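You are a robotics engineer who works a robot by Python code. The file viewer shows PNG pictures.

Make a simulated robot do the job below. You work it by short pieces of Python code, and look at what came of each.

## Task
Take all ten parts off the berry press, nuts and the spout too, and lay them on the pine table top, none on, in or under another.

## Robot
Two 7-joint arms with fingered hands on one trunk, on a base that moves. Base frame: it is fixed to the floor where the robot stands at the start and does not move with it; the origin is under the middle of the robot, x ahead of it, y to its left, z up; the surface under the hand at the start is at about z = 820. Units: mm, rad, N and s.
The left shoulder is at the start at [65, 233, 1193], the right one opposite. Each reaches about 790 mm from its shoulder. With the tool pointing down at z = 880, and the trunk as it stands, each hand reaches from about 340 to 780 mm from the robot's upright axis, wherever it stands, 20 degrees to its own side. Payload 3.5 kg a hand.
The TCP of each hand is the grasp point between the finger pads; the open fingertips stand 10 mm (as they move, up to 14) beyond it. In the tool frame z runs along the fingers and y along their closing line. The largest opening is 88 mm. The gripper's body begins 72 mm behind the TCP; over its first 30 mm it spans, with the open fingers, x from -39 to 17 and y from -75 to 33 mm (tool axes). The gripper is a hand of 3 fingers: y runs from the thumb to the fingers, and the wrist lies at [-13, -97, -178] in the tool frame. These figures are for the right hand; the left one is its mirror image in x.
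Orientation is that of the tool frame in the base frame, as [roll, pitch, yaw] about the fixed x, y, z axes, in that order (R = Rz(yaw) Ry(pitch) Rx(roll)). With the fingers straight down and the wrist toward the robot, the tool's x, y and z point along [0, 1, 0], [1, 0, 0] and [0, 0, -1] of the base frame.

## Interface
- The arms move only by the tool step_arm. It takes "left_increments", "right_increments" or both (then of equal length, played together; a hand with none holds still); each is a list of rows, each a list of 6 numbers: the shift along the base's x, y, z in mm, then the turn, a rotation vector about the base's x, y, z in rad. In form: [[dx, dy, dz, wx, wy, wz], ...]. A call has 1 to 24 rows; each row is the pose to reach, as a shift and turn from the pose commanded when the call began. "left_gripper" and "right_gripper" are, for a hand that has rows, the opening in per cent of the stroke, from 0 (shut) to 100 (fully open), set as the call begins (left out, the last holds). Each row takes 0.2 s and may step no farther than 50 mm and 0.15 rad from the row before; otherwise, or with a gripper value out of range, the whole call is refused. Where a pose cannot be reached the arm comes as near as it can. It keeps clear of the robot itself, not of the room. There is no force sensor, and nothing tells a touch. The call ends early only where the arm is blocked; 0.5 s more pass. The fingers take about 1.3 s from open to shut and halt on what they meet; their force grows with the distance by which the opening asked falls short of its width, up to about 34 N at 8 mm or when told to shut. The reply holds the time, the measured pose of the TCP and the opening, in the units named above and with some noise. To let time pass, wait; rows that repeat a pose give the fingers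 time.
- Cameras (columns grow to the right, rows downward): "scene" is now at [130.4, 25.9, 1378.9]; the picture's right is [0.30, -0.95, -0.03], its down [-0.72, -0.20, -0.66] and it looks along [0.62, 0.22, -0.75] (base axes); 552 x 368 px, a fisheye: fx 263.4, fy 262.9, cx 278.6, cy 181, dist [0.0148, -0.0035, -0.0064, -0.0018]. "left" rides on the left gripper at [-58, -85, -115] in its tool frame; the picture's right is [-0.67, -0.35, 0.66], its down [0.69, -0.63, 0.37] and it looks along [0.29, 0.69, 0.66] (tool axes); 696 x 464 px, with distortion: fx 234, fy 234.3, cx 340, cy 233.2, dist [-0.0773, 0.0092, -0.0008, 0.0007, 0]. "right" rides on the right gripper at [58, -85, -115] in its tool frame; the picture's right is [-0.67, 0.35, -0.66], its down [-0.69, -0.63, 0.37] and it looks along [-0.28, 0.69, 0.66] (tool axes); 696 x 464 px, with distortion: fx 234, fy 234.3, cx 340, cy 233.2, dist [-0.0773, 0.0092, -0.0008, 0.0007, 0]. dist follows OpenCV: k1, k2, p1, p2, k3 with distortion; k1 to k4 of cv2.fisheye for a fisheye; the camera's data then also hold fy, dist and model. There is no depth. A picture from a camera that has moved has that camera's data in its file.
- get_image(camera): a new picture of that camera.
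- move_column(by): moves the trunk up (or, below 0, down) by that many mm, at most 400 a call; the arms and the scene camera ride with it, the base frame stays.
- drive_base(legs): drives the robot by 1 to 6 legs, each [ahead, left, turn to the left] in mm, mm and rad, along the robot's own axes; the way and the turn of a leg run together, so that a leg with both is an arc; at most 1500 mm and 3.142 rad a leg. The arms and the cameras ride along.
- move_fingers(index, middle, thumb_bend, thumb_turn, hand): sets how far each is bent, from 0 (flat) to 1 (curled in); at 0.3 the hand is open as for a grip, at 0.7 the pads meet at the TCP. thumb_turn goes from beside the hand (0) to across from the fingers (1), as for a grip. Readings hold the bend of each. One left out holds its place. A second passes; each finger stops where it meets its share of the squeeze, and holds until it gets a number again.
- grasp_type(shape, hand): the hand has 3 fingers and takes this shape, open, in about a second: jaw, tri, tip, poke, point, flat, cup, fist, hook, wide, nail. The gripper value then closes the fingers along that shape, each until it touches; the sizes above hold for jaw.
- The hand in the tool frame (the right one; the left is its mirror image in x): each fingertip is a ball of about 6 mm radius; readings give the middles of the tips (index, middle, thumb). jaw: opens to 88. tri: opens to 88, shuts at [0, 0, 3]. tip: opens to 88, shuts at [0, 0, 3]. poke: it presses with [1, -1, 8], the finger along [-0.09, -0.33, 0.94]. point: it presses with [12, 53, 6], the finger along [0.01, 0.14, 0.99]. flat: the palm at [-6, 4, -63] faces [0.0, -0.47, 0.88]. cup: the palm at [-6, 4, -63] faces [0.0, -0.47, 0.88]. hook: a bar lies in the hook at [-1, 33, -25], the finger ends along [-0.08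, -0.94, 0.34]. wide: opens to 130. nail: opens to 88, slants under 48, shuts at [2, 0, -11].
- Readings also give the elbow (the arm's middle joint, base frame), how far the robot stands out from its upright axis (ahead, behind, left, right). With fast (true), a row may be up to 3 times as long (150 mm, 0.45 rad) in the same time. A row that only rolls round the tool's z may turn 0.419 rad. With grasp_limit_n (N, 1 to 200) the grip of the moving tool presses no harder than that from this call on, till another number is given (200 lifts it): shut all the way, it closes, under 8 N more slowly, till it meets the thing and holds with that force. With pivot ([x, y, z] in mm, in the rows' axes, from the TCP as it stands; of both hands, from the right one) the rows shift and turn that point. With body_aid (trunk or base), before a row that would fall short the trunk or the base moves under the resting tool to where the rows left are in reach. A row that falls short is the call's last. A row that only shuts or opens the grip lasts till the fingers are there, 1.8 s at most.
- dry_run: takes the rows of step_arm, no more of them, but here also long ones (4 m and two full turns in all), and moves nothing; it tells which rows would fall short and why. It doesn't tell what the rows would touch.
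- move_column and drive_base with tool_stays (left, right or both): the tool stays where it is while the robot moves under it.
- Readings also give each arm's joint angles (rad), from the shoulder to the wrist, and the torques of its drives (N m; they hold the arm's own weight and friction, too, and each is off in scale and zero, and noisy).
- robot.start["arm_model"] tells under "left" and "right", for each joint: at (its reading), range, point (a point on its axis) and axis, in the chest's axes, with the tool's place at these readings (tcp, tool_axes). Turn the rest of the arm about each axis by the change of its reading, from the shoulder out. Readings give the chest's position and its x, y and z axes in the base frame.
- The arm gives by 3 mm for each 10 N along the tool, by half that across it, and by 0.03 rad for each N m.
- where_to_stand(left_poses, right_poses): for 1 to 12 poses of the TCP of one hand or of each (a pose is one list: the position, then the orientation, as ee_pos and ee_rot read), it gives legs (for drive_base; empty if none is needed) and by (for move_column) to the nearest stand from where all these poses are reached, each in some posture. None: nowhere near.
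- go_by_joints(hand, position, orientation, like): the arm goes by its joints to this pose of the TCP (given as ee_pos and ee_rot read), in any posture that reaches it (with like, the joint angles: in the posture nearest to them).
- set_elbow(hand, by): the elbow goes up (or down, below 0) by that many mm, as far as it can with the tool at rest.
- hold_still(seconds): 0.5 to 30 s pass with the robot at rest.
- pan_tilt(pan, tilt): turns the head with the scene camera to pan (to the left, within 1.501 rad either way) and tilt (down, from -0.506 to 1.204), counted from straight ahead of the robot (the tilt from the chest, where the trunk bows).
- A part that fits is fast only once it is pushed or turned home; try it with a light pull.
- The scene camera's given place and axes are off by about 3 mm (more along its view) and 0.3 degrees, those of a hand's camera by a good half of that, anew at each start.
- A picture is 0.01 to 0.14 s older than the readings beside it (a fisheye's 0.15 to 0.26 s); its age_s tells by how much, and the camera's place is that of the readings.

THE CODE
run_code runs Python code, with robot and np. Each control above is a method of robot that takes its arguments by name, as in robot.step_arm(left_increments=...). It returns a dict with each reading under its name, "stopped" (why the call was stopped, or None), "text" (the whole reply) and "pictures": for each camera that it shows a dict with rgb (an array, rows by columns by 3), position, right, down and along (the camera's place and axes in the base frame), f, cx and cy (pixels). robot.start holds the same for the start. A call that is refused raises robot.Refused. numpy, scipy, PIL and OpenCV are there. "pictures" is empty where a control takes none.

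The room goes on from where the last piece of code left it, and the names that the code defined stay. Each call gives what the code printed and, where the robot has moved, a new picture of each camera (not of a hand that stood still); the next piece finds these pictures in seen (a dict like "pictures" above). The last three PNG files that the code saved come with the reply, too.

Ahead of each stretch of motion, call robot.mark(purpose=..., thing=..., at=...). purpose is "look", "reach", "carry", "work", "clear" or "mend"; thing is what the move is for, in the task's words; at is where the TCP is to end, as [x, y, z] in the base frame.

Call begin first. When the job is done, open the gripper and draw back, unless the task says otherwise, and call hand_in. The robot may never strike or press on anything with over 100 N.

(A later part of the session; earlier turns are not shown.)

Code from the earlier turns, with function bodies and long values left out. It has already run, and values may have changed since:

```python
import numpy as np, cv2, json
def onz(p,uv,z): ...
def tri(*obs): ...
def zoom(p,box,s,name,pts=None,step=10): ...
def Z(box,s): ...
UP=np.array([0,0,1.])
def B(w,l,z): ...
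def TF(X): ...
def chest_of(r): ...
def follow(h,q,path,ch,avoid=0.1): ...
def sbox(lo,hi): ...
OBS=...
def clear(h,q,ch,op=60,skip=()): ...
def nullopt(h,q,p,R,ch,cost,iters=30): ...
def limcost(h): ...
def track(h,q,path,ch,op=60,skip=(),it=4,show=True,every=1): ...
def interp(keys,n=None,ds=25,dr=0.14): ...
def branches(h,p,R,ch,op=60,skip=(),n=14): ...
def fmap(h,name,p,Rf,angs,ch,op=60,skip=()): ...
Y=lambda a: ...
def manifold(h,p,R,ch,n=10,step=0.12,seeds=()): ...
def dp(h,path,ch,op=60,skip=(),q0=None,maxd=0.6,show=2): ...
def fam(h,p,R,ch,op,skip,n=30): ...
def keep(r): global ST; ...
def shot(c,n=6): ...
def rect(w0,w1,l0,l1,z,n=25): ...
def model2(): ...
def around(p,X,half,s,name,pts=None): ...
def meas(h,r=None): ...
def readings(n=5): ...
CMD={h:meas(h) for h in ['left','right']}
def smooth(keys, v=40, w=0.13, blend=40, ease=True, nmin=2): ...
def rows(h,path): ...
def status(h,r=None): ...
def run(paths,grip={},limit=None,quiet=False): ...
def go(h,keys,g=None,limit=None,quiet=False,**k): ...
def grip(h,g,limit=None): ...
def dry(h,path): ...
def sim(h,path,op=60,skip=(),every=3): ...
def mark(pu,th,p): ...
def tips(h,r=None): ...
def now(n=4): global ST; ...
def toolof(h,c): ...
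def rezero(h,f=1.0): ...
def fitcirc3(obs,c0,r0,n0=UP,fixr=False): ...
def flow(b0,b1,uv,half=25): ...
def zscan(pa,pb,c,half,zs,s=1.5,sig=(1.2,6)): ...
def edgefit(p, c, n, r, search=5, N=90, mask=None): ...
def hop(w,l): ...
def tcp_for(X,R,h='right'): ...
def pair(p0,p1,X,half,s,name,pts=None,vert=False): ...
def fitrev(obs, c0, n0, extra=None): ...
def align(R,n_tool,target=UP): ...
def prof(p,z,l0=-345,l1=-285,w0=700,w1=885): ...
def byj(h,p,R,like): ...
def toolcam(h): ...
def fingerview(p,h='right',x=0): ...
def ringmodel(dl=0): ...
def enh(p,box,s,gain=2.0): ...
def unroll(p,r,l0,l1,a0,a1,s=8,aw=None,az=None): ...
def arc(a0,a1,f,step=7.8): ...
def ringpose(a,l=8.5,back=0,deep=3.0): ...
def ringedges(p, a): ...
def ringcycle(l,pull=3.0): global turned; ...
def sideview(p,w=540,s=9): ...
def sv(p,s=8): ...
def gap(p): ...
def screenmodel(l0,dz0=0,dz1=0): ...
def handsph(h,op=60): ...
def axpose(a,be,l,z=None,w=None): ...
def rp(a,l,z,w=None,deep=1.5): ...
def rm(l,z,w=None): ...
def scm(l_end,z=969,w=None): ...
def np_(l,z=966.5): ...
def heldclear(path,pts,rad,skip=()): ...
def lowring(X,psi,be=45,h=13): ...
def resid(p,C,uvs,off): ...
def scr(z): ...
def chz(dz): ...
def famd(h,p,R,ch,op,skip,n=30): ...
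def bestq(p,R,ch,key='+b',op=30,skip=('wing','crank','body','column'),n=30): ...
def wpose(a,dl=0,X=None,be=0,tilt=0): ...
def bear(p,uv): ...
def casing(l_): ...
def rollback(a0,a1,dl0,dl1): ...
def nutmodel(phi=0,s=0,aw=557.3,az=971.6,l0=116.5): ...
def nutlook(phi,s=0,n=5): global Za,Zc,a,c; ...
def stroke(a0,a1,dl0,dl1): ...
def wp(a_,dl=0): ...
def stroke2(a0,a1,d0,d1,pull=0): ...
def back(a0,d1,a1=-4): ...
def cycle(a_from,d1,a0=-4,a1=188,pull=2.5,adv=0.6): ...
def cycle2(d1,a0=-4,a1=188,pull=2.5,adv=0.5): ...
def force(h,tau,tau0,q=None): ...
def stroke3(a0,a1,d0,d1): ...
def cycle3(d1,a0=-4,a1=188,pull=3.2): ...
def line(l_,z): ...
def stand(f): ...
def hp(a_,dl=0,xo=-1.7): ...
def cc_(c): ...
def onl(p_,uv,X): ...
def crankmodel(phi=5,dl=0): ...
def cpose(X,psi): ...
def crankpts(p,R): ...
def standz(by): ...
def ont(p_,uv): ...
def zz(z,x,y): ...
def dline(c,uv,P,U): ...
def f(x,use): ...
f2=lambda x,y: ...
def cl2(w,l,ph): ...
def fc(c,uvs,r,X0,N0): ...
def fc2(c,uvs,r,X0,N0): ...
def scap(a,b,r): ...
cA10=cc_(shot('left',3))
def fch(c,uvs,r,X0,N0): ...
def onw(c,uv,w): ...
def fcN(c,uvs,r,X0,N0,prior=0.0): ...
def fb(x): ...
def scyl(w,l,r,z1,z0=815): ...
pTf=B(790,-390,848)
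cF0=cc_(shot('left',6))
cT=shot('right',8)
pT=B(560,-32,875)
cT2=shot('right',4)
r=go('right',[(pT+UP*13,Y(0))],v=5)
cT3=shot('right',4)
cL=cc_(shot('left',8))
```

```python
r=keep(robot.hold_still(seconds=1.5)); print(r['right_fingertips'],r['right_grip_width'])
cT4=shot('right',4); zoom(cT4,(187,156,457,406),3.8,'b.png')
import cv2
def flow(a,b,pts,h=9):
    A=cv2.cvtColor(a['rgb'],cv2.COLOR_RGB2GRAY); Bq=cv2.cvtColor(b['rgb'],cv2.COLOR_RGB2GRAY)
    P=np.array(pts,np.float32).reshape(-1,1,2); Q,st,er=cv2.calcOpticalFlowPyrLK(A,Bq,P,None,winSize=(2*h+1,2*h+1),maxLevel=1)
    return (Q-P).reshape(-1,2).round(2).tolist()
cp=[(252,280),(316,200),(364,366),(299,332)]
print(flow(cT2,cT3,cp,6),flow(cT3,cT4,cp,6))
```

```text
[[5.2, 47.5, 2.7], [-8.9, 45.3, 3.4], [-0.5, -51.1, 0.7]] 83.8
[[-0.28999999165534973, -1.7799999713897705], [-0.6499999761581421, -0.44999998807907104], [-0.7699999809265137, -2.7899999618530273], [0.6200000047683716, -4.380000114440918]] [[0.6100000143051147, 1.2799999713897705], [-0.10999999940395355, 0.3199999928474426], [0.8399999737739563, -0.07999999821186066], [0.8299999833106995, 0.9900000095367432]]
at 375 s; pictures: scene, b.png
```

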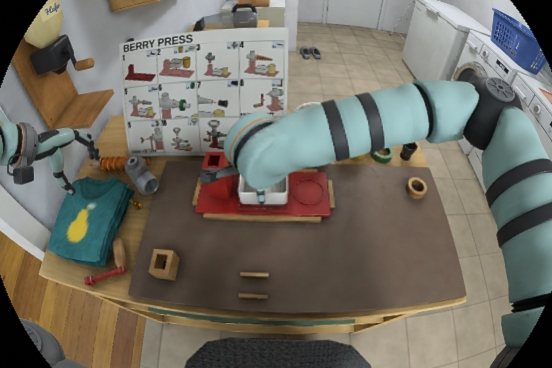

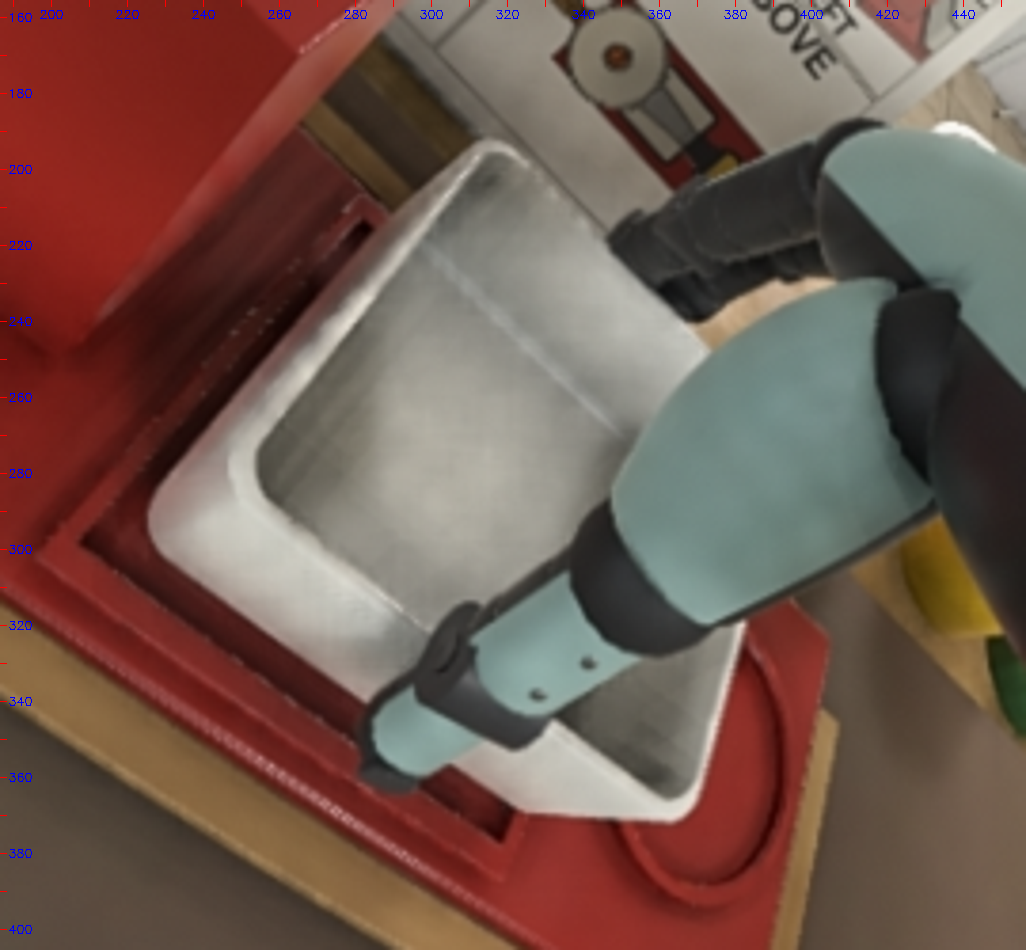

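```python
ch=chest_of(ST); p,R=meas('right')
tray_w=np.array([B(560+a,-32.5+b,z+13)-p for a in (-36,0,36) for b in (-40,0,40) for z in (849,883)]); tray_t=tray_w@R
pTf=B(789,-391,850)
k1=[(B(560,-45,912),Y(0)),(B(560,-250,918),Y(0)),(B(600,-370,922),Y(0)),(B(690,-396,922),Y(0)),(pTf+UP*62,Y(0)),(pTf+UP*34,Y(0))]
path=smooth([CMD['right']]+k1,v=30,blend=40); print(len(path))
full=path+smooth([path[-1],(pTf,Y(0))],v=10)
Q,E=follow('right',np.array(ST['right_joint angles']),full,ch)
hc=heldclear(full,tray_t,4,('tray',))
for i in range(len(full)): print(TF(full[i][0]).round(),Q[i].round(2),round(E[i],3),clear('right',Q[i],ch,92,('tray',))[0],hc[i][:2])
dry('right',full)
```

```text
21
[560. -40. 900.] [ 1.88  0.57 -1.56  1.88  1.51 -1.68  2.33] 0.0 (41, 'base', 5) (20, 'base')
[560. -66. 912.] [ 1.88  0.67 -1.55  1.96  1.53 -1.68  2.31] 0.0 (52, 'hopper', 5) (33, 'base')
[560. -94. 913.] [ 1.86  0.76 -1.55  2.03  1.5  -1.66  2.28] 0.0 (43, 'hopper', 5) (34, 'base')
[ 560. -123.  914.] [ 1.84  0.86 -1.55  2.09  1.48 -1.64  2.25] 0.0 (38, 'hopper', 5) (35, 'base')
[ 560. -152.  915.] [ 1.81  0.96 -1.54  2.15  1.45 -1.61  2.2 ] 0.0 (37, 'hopper', 0) (36, 'base')
[ 560. -181.  916.] [ 1.78  1.05 -1.53  2.19  1.43 -1.57  2.13] 0.0 (40, 'hopper', 0) (36, 'base')
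[ 560. -210.  917.] [ 1.75  1.15 -1.52  2.23  1.4  -1.52  2.06] 0.0 (48, 'hopper', 0) (37, 'base')
[ 561. -238.  918.] [ 1.72  1.25 -1.51  2.25  1.38 -1.46  1.97] 0.0 (53, 'cup', 5) (44, 'base')
[ 566. -267.  919.] [ 1.69  1.34 -1.5   2.25  1.36 -1.39  1.86] 0.0 (49, 'cup', 0) (48, 'ringholder')
[ 575. -294.  920.] [ 1.66  1.41 -1.49  2.21  1.36 -1.31  1.75] 0.0 (50, 'cup', 0) (34, 'ringholder')
[ 584. -321.  920.] [ 1.64  1.48 -1.49  2.17  1.36 -1.23  1.62] 0.0 (60, 'cup', 0) (34, 'ringholder')
[ 593. -349.  921.] [ 1.62  1.53 -1.49  2.12  1.37 -1.15  1.5 ] 0.0 (58, 'ringholder', 10) (35, 'ringholder')
[ 611. -371.  922.] [ 1.6   1.54 -1.48  2.03  1.41 -1.09  1.37] 0.0 (52, 'spout', 5) (36, 'ringholder')
[ 638. -381.  922.] [ 1.6   1.49 -1.48  1.9   1.45 -1.05  1.27] 0.0 (50, 'spout', 5) (30, 'spout')
[ 665. -389.  922.] [ 1.61  1.43 -1.48  1.77  1.49 -1.02  1.17] 0.0 (49, 'spout', 5) (29, 'spout')
[ 694. -394.  921.] [ 1.61  1.36 -1.47  1.63  1.54 -1.    1.08] 0.0 (55, 'spout', 0) (28, 'spout')
[ 722. -394.  919.] [ 1.61  1.27 -1.47  1.48  1.59 -0.99  0.99] 0.0 (47, 'spout', 10) (25, 'spout')
[ 751. -393.  916.] [ 1.61  1.17 -1.46  1.31  1.63 -0.98  0.89] 0.0 (44, 'spout', 10) (22, 'spout')
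[ 779. -392.  910.] [ 1.6   1.07 -1.44  1.12  1.69 -0.98  0.77] 0.0 (38, 'spout', 10) (26, 'spout')
[ 788. -391.  893.] [ 1.58  1.01 -1.43  1.04  1.68 -0.94  0.73] 0.0 (26, 'spout', 10) (28, 'spout')
[ 789. -391.  884.] [ 1.56  1.   -1.43  1.03  1.67 -0.93  0.72] 0.0 (19, 'spout', 10) (29, 'spout')
[ 789. -391.  879.] [ 1.56  1.   -1.43  1.02  1.67 -0.92  0.72] 0.0 (16, 'spout', 10) (29, 'spout')
[ 789. -391.  869.] [ 1.54  0.99 -1.44  1.01  1.65 -0.9   0.72] 0.0 (12, 'spout', 10) (19, 'table')
[ 789. -391.  860.] [ 1.52  0.98 -1.44  1.    1.64 -0.88  0.71] 0.0 (11, 'spout', 10) (10, 'table')
[ 789. -391.  853.] [ 1.51  0.97 -1.44  1.    1.63 -0.86  0.71] 0.0 (11, 'spout', 10) (3, 'table')
[ 789. -391.  850.] [ 1.51  0.97 -1.44  0.99  1.63 -0.86  0.71] 0.0 (11, 'spout', 10) (0, 'table')
every row is in reach
right
at 375 s; pictures: scene
```

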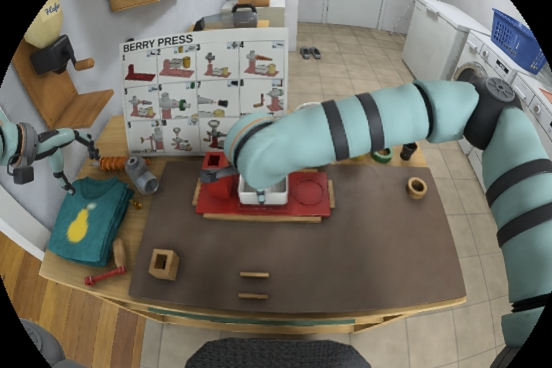

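```python
r=go('right',[(B(560,-45,910),Y(0)),(B(561,-255,918),Y(0))],v=30,blend=30); print(r['right_fingertips'],r['right_grip_width'])
cT5=shot('right',2); fl=flow(cT4,cT5,[(254,280),(299,332),(316,204),(362,362)],5); print(fl)
zoom(cT5,(187,156,457,406),3.8,'a.png')
ok=abs(r['right_fingertips'][2][1]+51.1)<1.6 and r['right_grip_width']>81
if ok:
    r=go('right',[(B(600,-370,922),Y(0)),(B(690,-396,922),Y(0)),(pTf+UP*62,Y(0)),(pTf+UP*26,Y(0))],v=28,blend=40); print(r['right_fingertips'],r['right_grip_width'])
    cT6=shot('right',4); zoom(cT6,(157,126,457,426),3.3,'b.png')
```

```text
right t 377.6 at [ 562.6 -255.   918.5] off [1.6 0.  0.5] rot off [ 0.1  0.3 -0.3] grip 83.0 q [ 1.72  1.31 -1.52  2.26  1.38 -1.42  1.92] elbow [ 359. -525. 1172.] chest z 1099.9
[[5.2, 47.5, 2.7], [-9.4, 44.0, 4.1], [0.0, -52.4, 1.9]] 83.0
[[-1.3700000047683716, -0.33000001311302185], [-4.820000171661377, 2.9100000858306885], [-7.400000095367432, 10.15999984741211], [-0.3499999940395355, 1.1100000143051147]]
right t 380.9 at [ 791.2 -391.4  875.6] off [ 2.2 -0.4 -0.4] rot off [-0.2  0.3 -0.1] grip 82.1 q [ 1.56  1.   -1.44  1.03  1.66 -0.92  0.73] elbow [ 416. -471. 1105.] chest z 1097.4
[[4.7, 45.7, 3.0], [-9.4, 44.0, 4.1], [0.0, -52.4, 1.9]] 82.1
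at 381 s; pictures: scene, right, a.png, b.png
```

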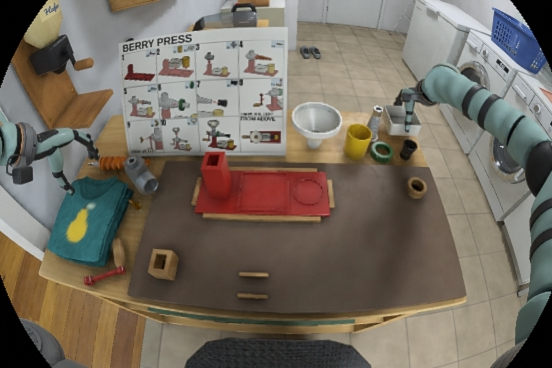

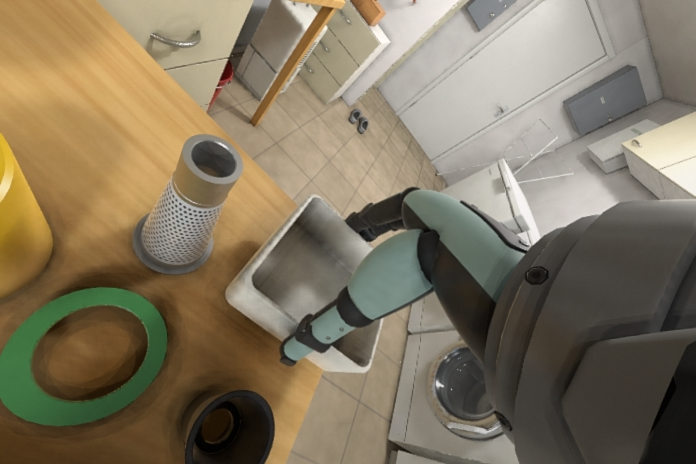

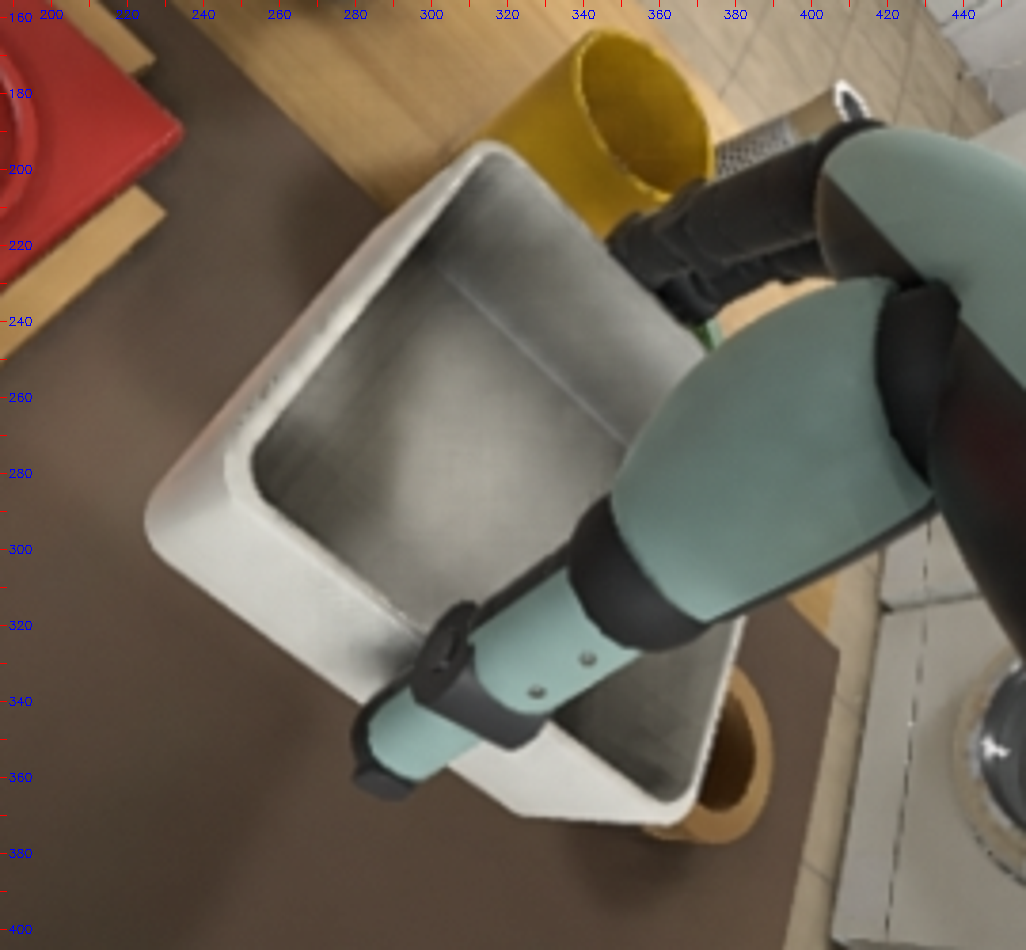

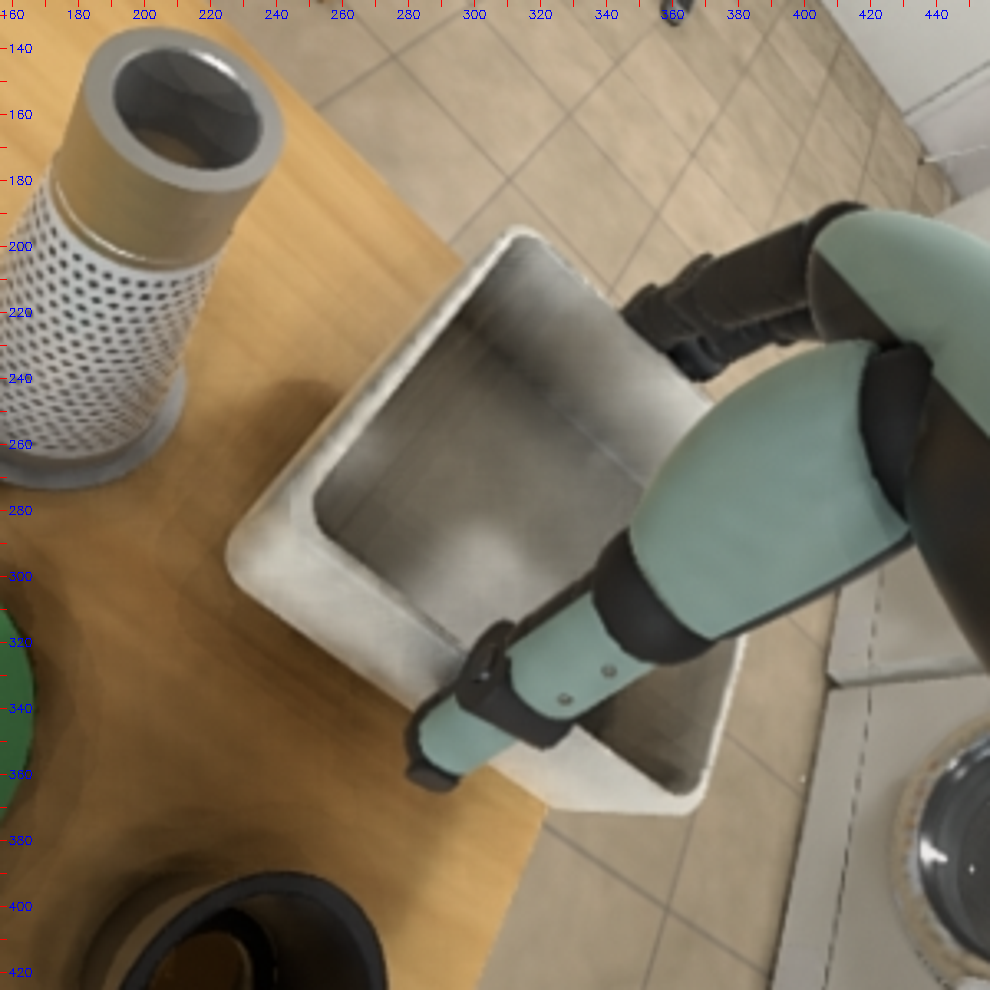

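```python
z33=Z((157,126),3.3); p,R=meas('right')
print('edge',[TF(onz(cT6,zz(z33,*q),819.5)) for q in ((547,808),(478,985),(465,265),(230,25))])
print('screen base',[TF(onz(cT6,zz(z33,*q),821)) for q in ((185,380),(150,465),(70,490))])
print('spout rim',[TF(onz(cT6,zz(z33,*q),862)) for q in ((280,872),(350,895),(385,970))])
print('tray rim',[TF(onz(cT6,zz(z33,*q),p[2]+11)) for q in ((520,227),(298,505),(695,812))],'low corner',TF(onz(cT6,zz(z33,227,555),p[2]-30)))
print('thumb',TF(p+R@np.array(ST['right_fingertips'][2])))
```

```text
edge [array([ 757.8, -451.8,  819.5]), array([ 719.1, -452.3,  819.5]), array([ 867.9, -352.9,  819.5]), array([ 869. , -261.4,  819.5])]
screen base [array([ 783.5, -322.8,  821. ]), array([ 764.8, -330.1,  821. ]), array([ 751.7, -322.9,  821. ])]
spout rim [array([ 715.8, -383. ,  862. ]), array([ 717.8, -394.7,  862. ]), array([ 711.7, -405.8,  862. ])]
tray rim [array([ 822.5, -348.3,  886.6]), array([ 750.4, -348.6,  886.6]), array([ 751. , -434. ,  886.6])] low corner [ 752.5 -350.6  845.6]
thumb [ 738.7 -391.2  874. ]
at 381 s; pictures: none, as the robot has not moved
```

```python
pTf=B(791,-390.5,851)
r=go('right',[(pTf+UP*6,Y(0)),(pTf,Y(0))],v=7,blend=4); print(r['right_fingertips'],r['right_grip_width'],r['right_joint torques'])
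cT7=shot('right',4); zoom(cT7,(157,126,457,426),3.3,'b.png')
cs=shot('scene',10); zs=around(cs,B(770,-370,850),(40,32),13,'s_zoom.png')
```

```text
right t 382.2 at [ 792.6 -390.   851.4] off [1.6 0.5 0.4] rot off [-0.2  0.3 -0.1] grip 82.0 q [ 1.53  0.96 -1.47  0.99  1.66 -0.86  0.71] elbow [ 419. -465. 1094.] chest z 1099.7
[[4.7, 45.7, 3.0], [-9.4, 44.0, 4.1], [-0.4, -51.4, 0.9]] 82.0 [14.24, 5.03, 5.57, -0.5, -0.07, 0.27, -0.11]
s_zoom.png box (353, 96, 433, 160) scale 13
at 382 s; pictures: scene, right, b.png, s_zoom.png
```

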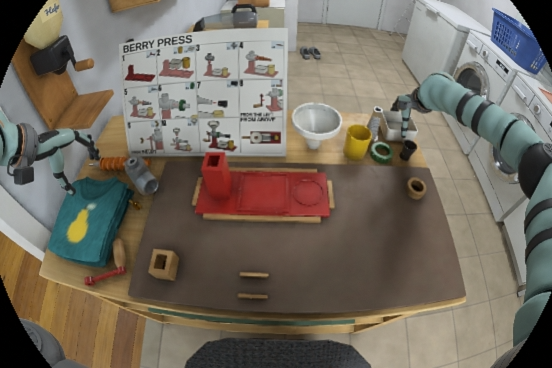

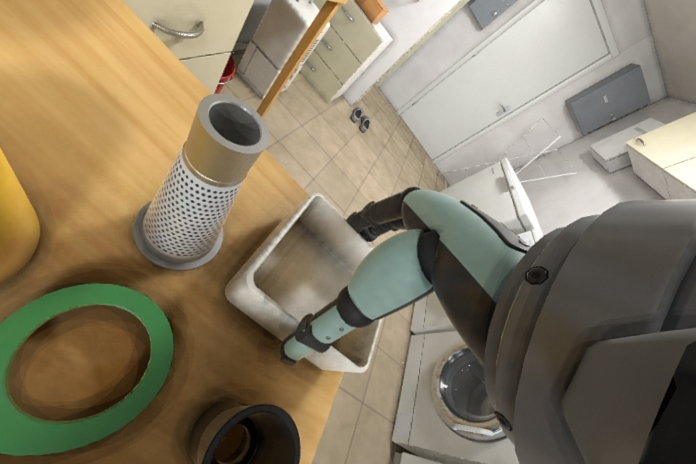

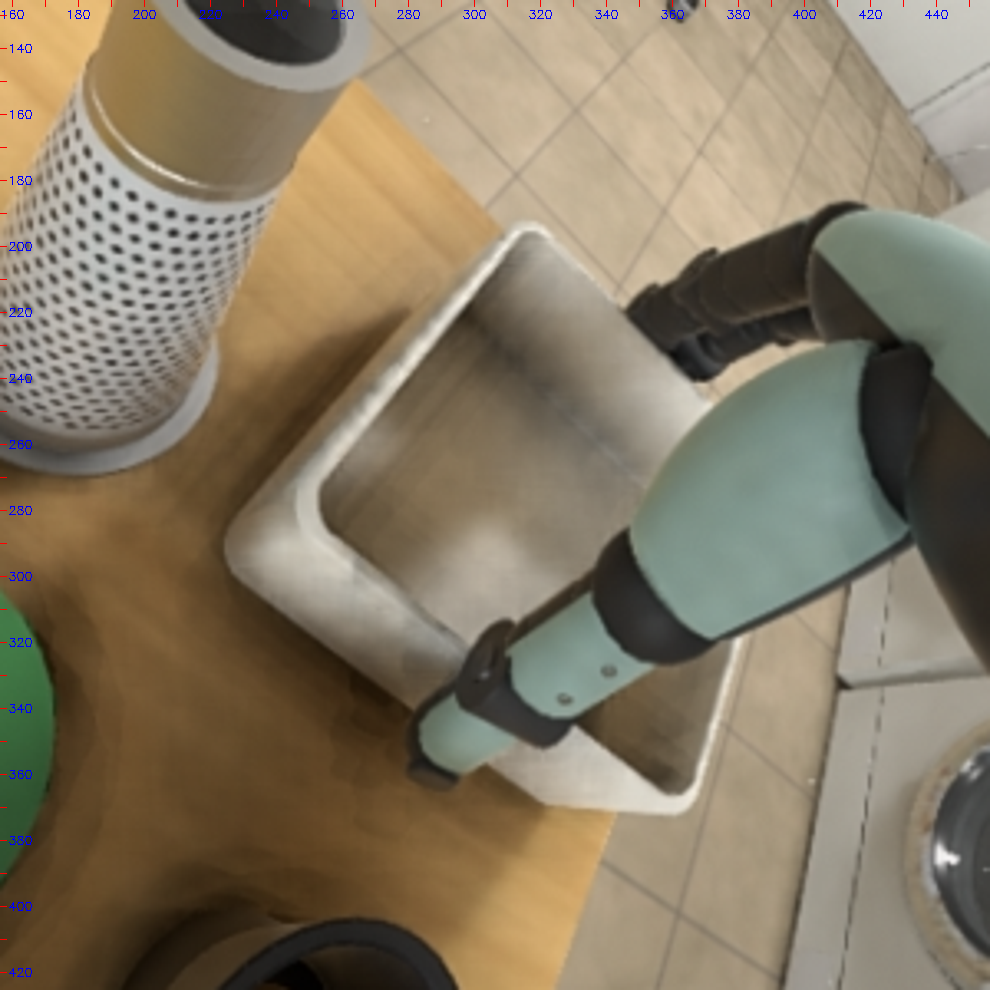

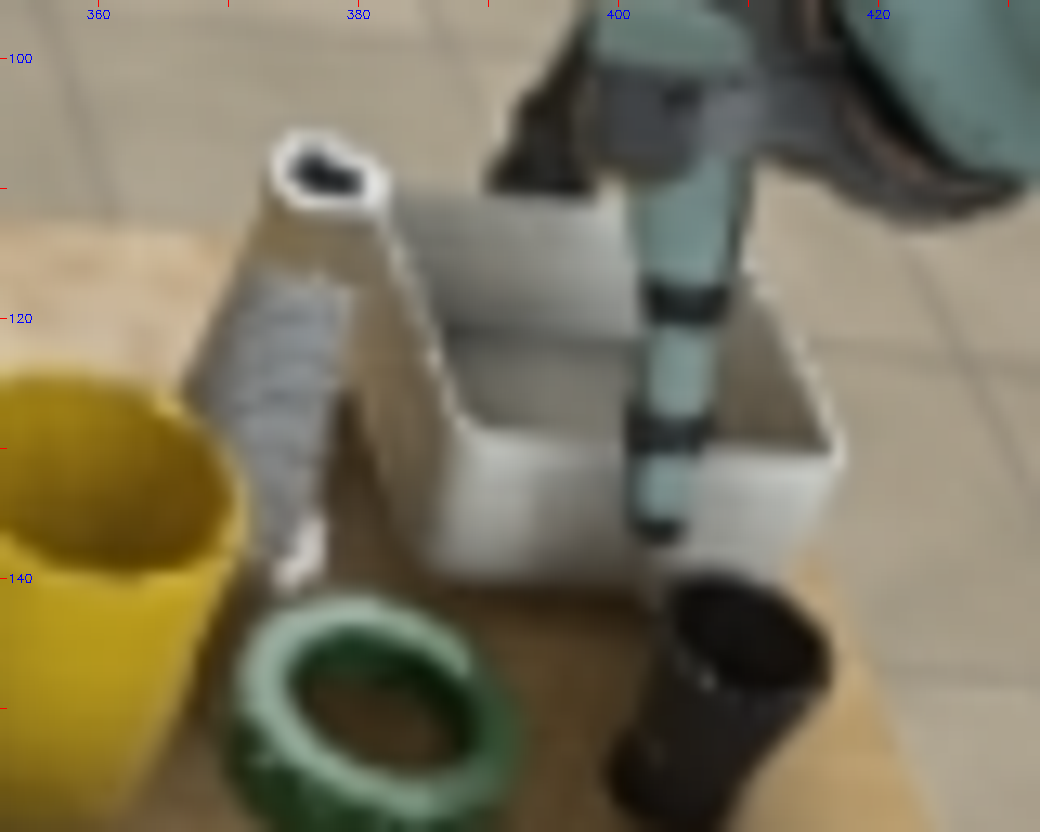

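```python
pEnd=B(520,-340,1040)
mark('clear','tray',pEnd)
r=grip('right',75); print(r['right_fingertips'])
cT8=shot('right',3); zoom(cT8,(157,126,457,426),3.3,'a.png')
path=smooth([CMD['right'],(pTf+UP*50,Y(0)),(B(740,-392,985),Y(0)),(pEnd,Y(0))],v=36,blend=30)
Q,E=follow('right',np.array(ST['right_joint angles']),path,chest_of(ST)); OBS['tray']=sbox((752,-437,815),(833,-346,862))
print([clear('right',q,chest_of(ST),98,('tray',))[0][:2] for q in Q],Q[-1].round(2))
```

```text
right t 383.7 at [ 792.9 -390.1  851.1] off [1.9 0.4 0.1] rot off [-0.2  0.3 -0.1] grip 94.5 q [ 1.53  0.96 -1.47  0.99  1.65 -0.86  0.71] elbow [ 419. -465. 1094.] chest z 1099.7
[[5.6, 50.3, 0.9], [-9.4, 55.5, 0.1], [0.4, -55.4, -1.1]]
[(10, 'spout'), (35, 'spout'), (64, 'spout'), (87, 'screen'), (92, 'screen'), (95, 'screen'), (107, 'screen'), (128, 'screen'), (145, 'cup'), (160, 'cup'), (172, 'ringholder'), (175, 'ringholder')] [ 1.95  1.74 -1.43  2.34  1.82 -1.44  1.52]
at 384 s; pictures: scene, right, a.png
```

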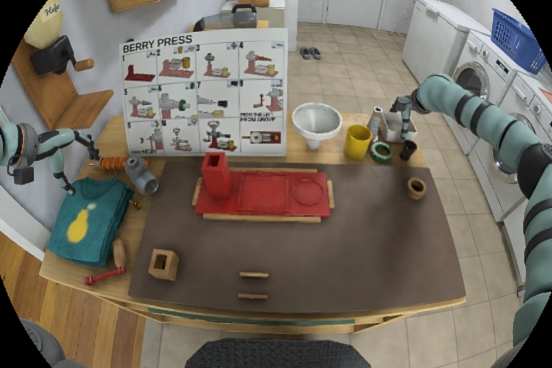

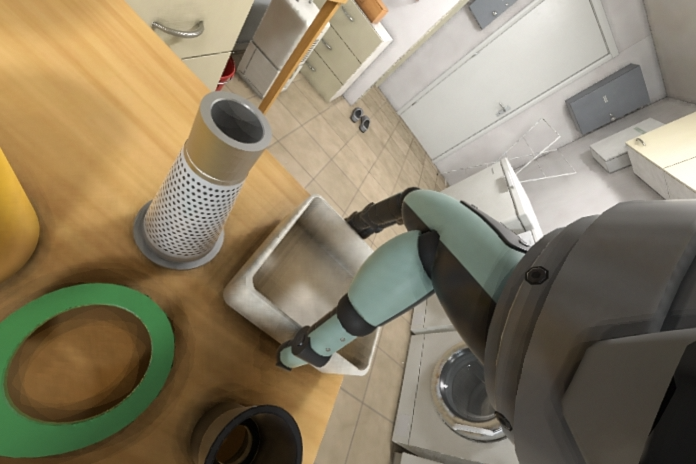

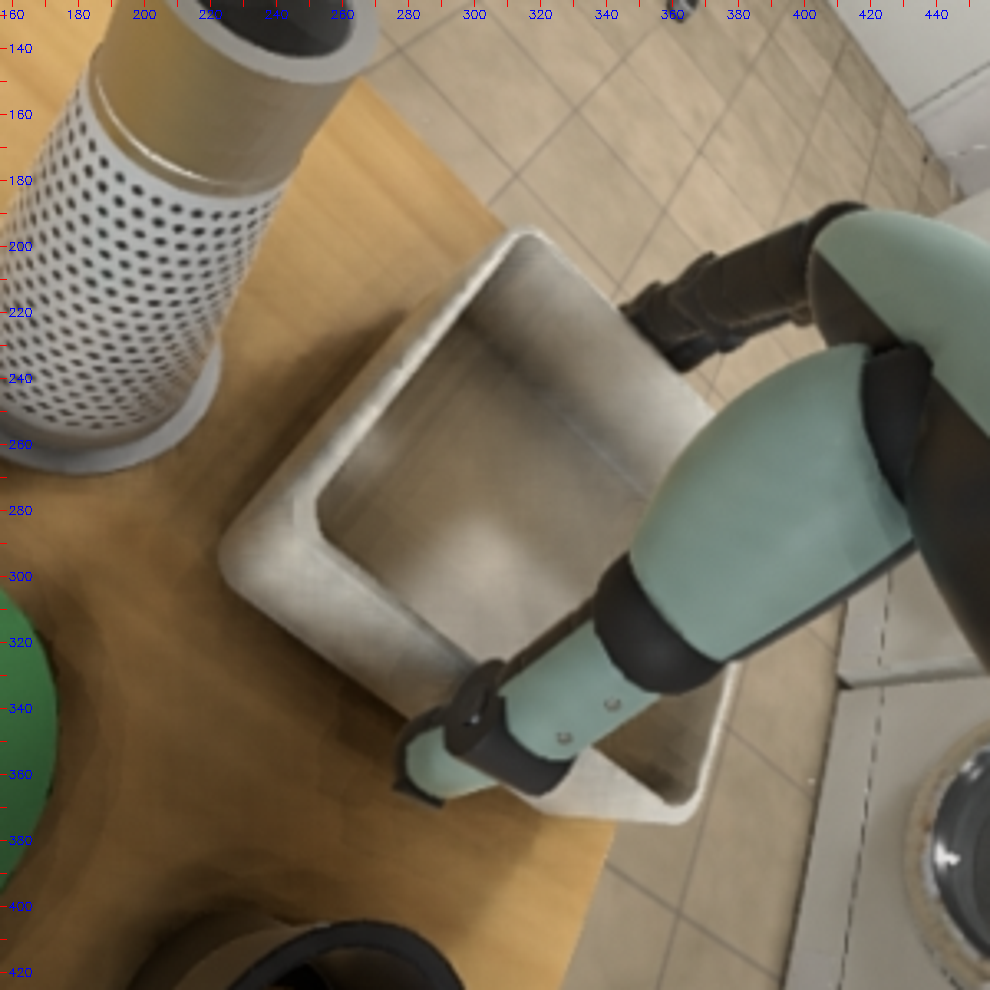

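```python
r=run({'right':path})
cs=shot('scene',16); cR=shot('right',10); cL=cc_(shot('left',10))
zoom(cs,(20,80,480,320),2.6,'s_zoom.png'); zR=around(cR,B(750,-290,840),(125,115),4.4,'b.png'); zL=around(cL,B(500,280,830),(150,140),3.6,'a.png')
```

```text
right t 386.5 at [ 521.4 -339.7 1040. ] off [1.4 0.3 0. ] rot off [-0.2  0.1 -0.1] grip 93.4 q [ 1.93  1.75 -1.39  2.34  1.84 -1.45  1.52] elbow [ 246. -578. 1211.] chest z 1098.5
b.png box (164, 75, 414, 305) scale 4.4
a.png box (274, 159, 574, 439) scale 3.6
at 387 s; pictures: scene, right, s_zoom.png, b.png, a.png
```

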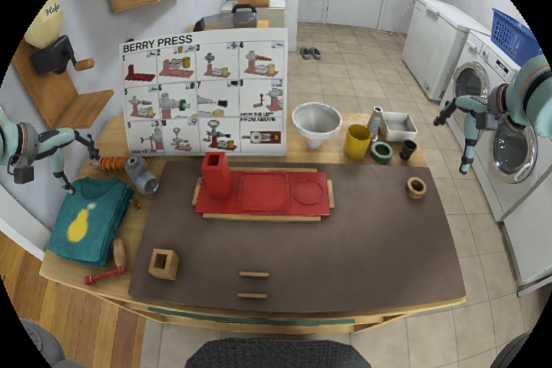

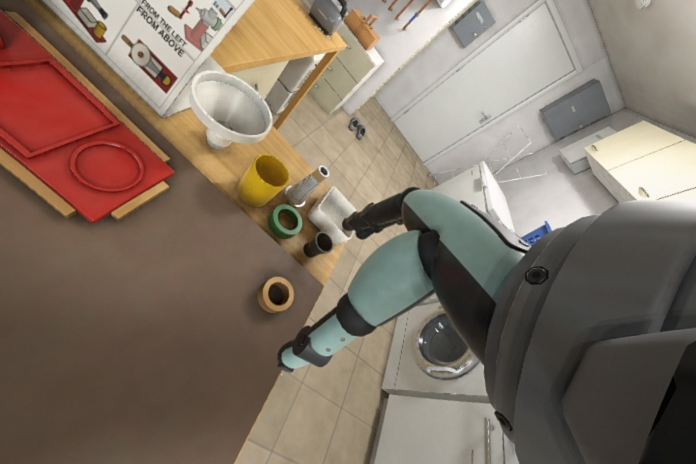

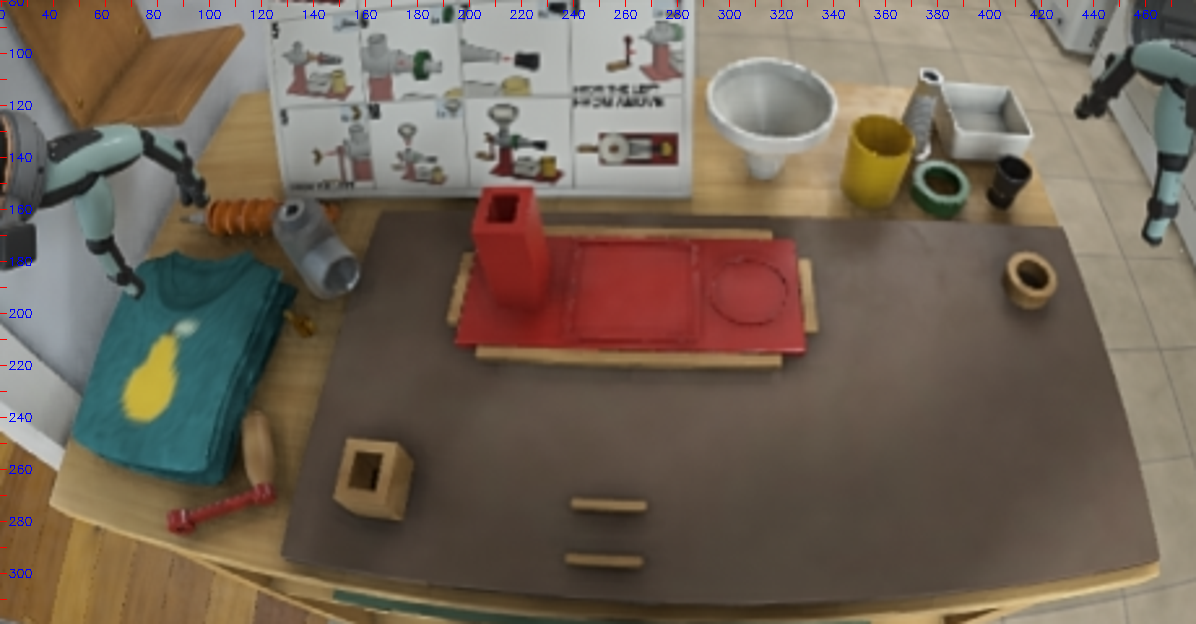

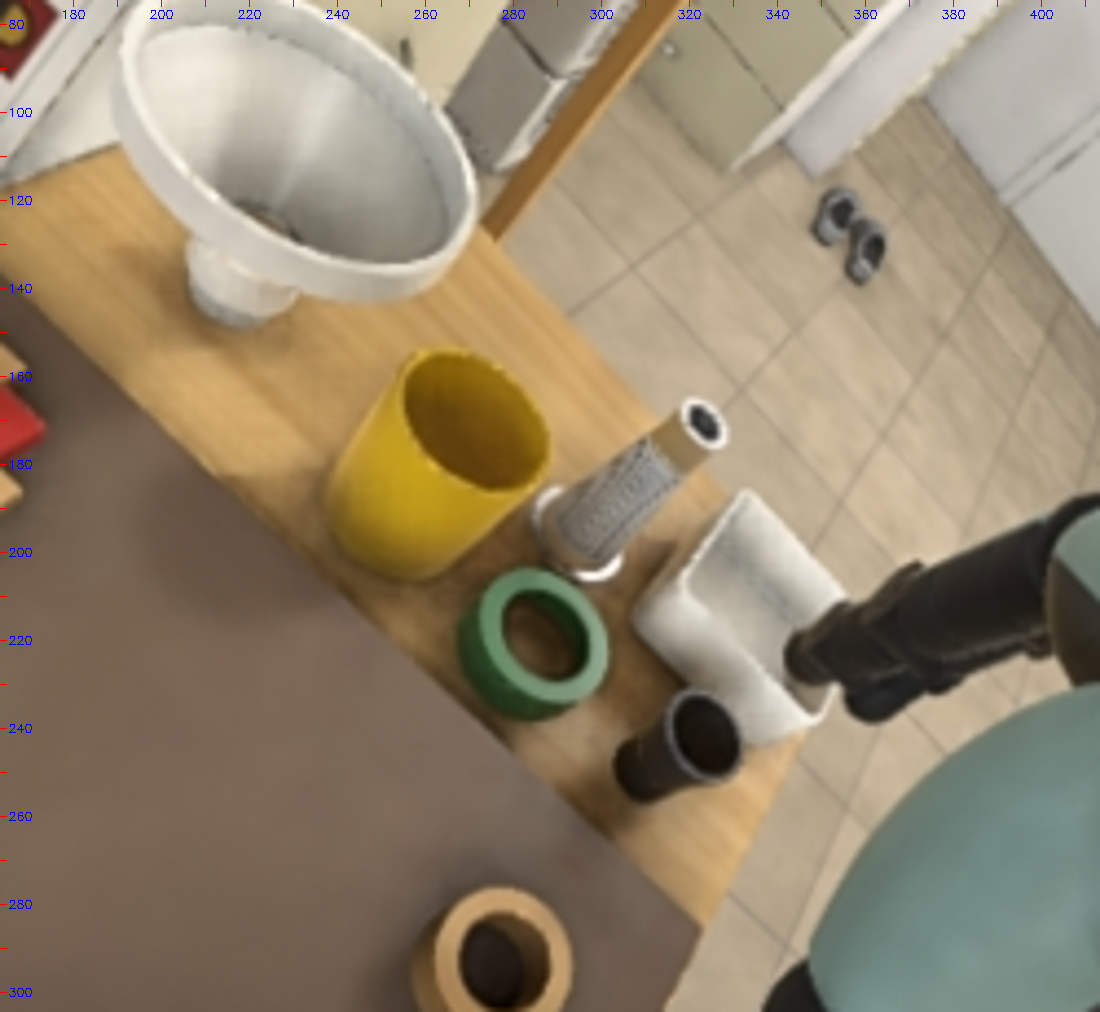

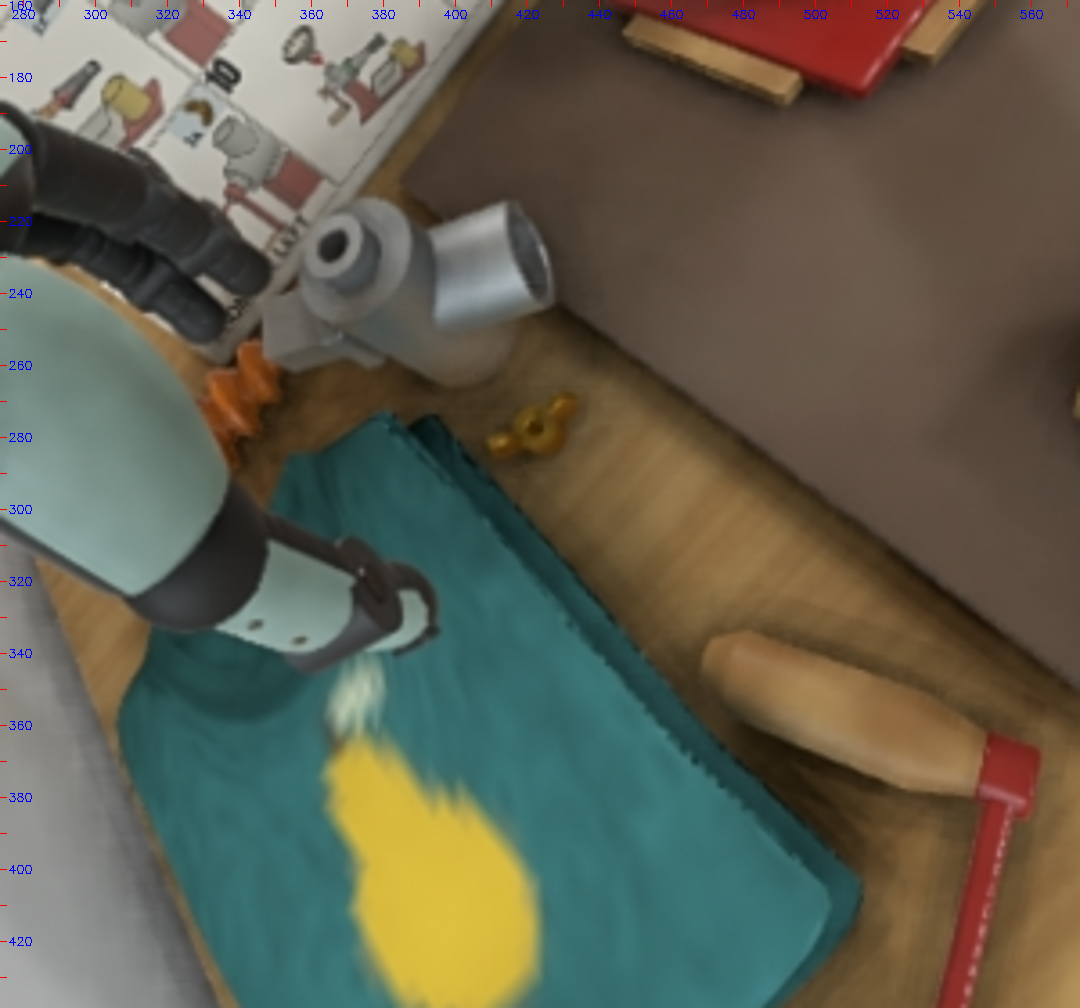

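```python
zL=around(cL,B(615,290,850),(40,40),12,'a.png')
zs=around(cs,B(630,330,845),(40,26),13,'s_zoom.png')
zr=around(cT,B(620,280,845),(50,50),10,'b.png')
z36=Z((274,159),3.6)
print('peg end top corners',[TF(onz(cL,zz(z36,*q),873.5)) for q in ((262,300),(265,357))])
print('auger crest centres',[TF(onz(cL,zz(z36,*q),837.5)) for q in ((258,372),(232,402))])
print('body boss',TF(onz(cL,zz(z36,333,245),915.5)),'wing nut',TF(onz(cL,zz(z36,537,428),830)))
print('crank',[TF(onz(cF0,f2(*q),831)) for q in ((1050,688),(1012,835),(930,650))])
```

```text
a.png box (322, 210, 402, 290) scale 12
s_zoom.png box (82, 138, 162, 190) scale 13
b.png box (0, 0, 97, 94) scale 10
peg end top corners [array([629.9, 293.8, 873.5]), array([608.4, 309. , 873.5])]
auger crest centres [array([638.5, 328. , 837.5]), array([639.6, 347.5, 837.5])]
body boss [577.6 251.5 915.5] wing nut [521.3 260.4 830. ]
crank [array([366.7, 246. , 831. ]), array([329.6, 323.5, 831. ]), array([428.3, 278.6, 831. ])]
at 387 s; pictures: a.png, s_zoom.png, b.png
```

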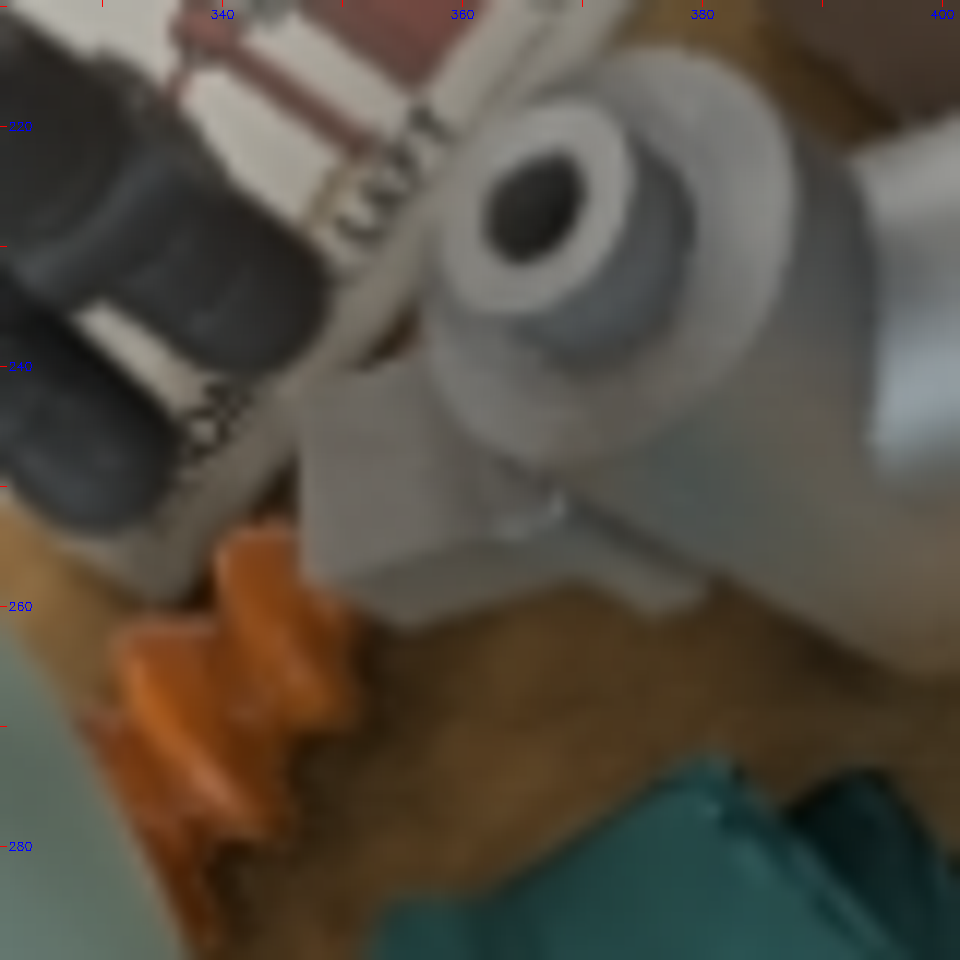

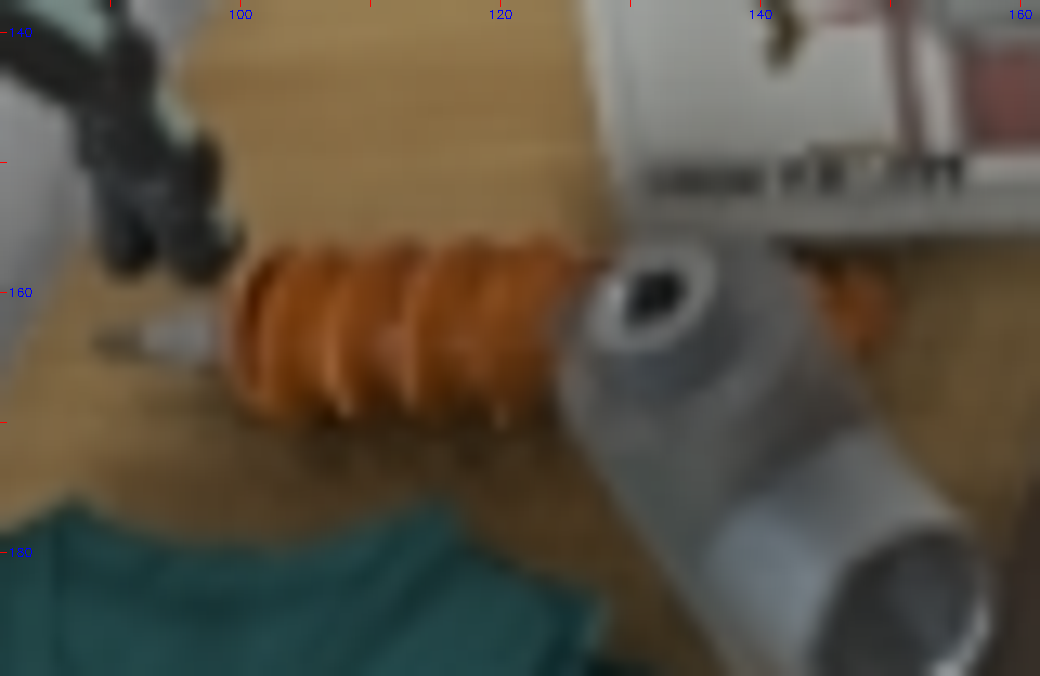

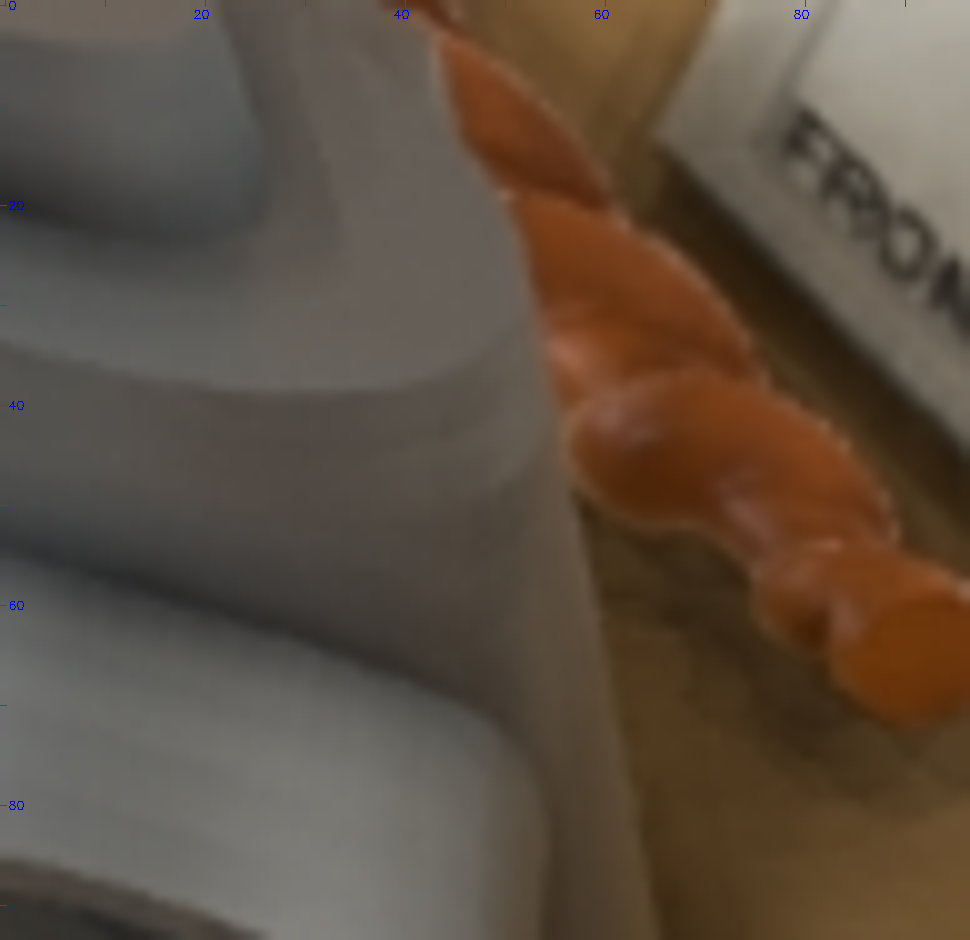

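```python
zF=around(cF0,B(615,290,860),(32,32),15,'b.png')
for z in (870,874,878): 
    a,b=onz(cL,zz(zL,298,388),z),onz(cL,zz(zL,304,577),z); print(z,TF(a),TF(b),np.linalg.norm(a-b).round(1))
X,e=tri((cT,zz(zr,912,660)),(cs,zz(zs,885,300))); print('auger tip',TF(X),e,TF(onz(cT,zz(zr,912,660),837)),TF(onz(cs,zz(zs,885,300),837)))
print('shaft end',TF(onz(cs,zz(zs,97,342),837)))
z3=Z((235,130),3); print('auger in the picture after release',[TF(onz(cA10,zz(z3,*q),837)) for q in ((688,285),(147,705))])
X,e=tri((cA10,zz(z3,690,283)),(cT,zz(zr,912,660))); print('tip',TF(X),e)
```

```text
b.png box (339, 216, 403, 280) scale 15
870 [633.2 294.7 870. ] [612.1 310.4 870. ] 26.4
874 [629.3 293.6 874. ] [608.5 309.1 874. ] 25.9
878 [625.3 292.6 878. ] [604.8 307.8 878. ] 25.5
auger tip [631.6 244.4 855.8] [1.9, 0.7] [642.4 259.8 837. ] [650.  259.9 837. ]
shaft end [640.8 462.9 837. ]
auger in the picture after release [array([642.7, 263.1, 837. ]), array([636.2, 462.1, 837. ])]
tip [644.3 262.1 834.6] [0.3, 0.2]
at 387 s; pictures: b.png
```

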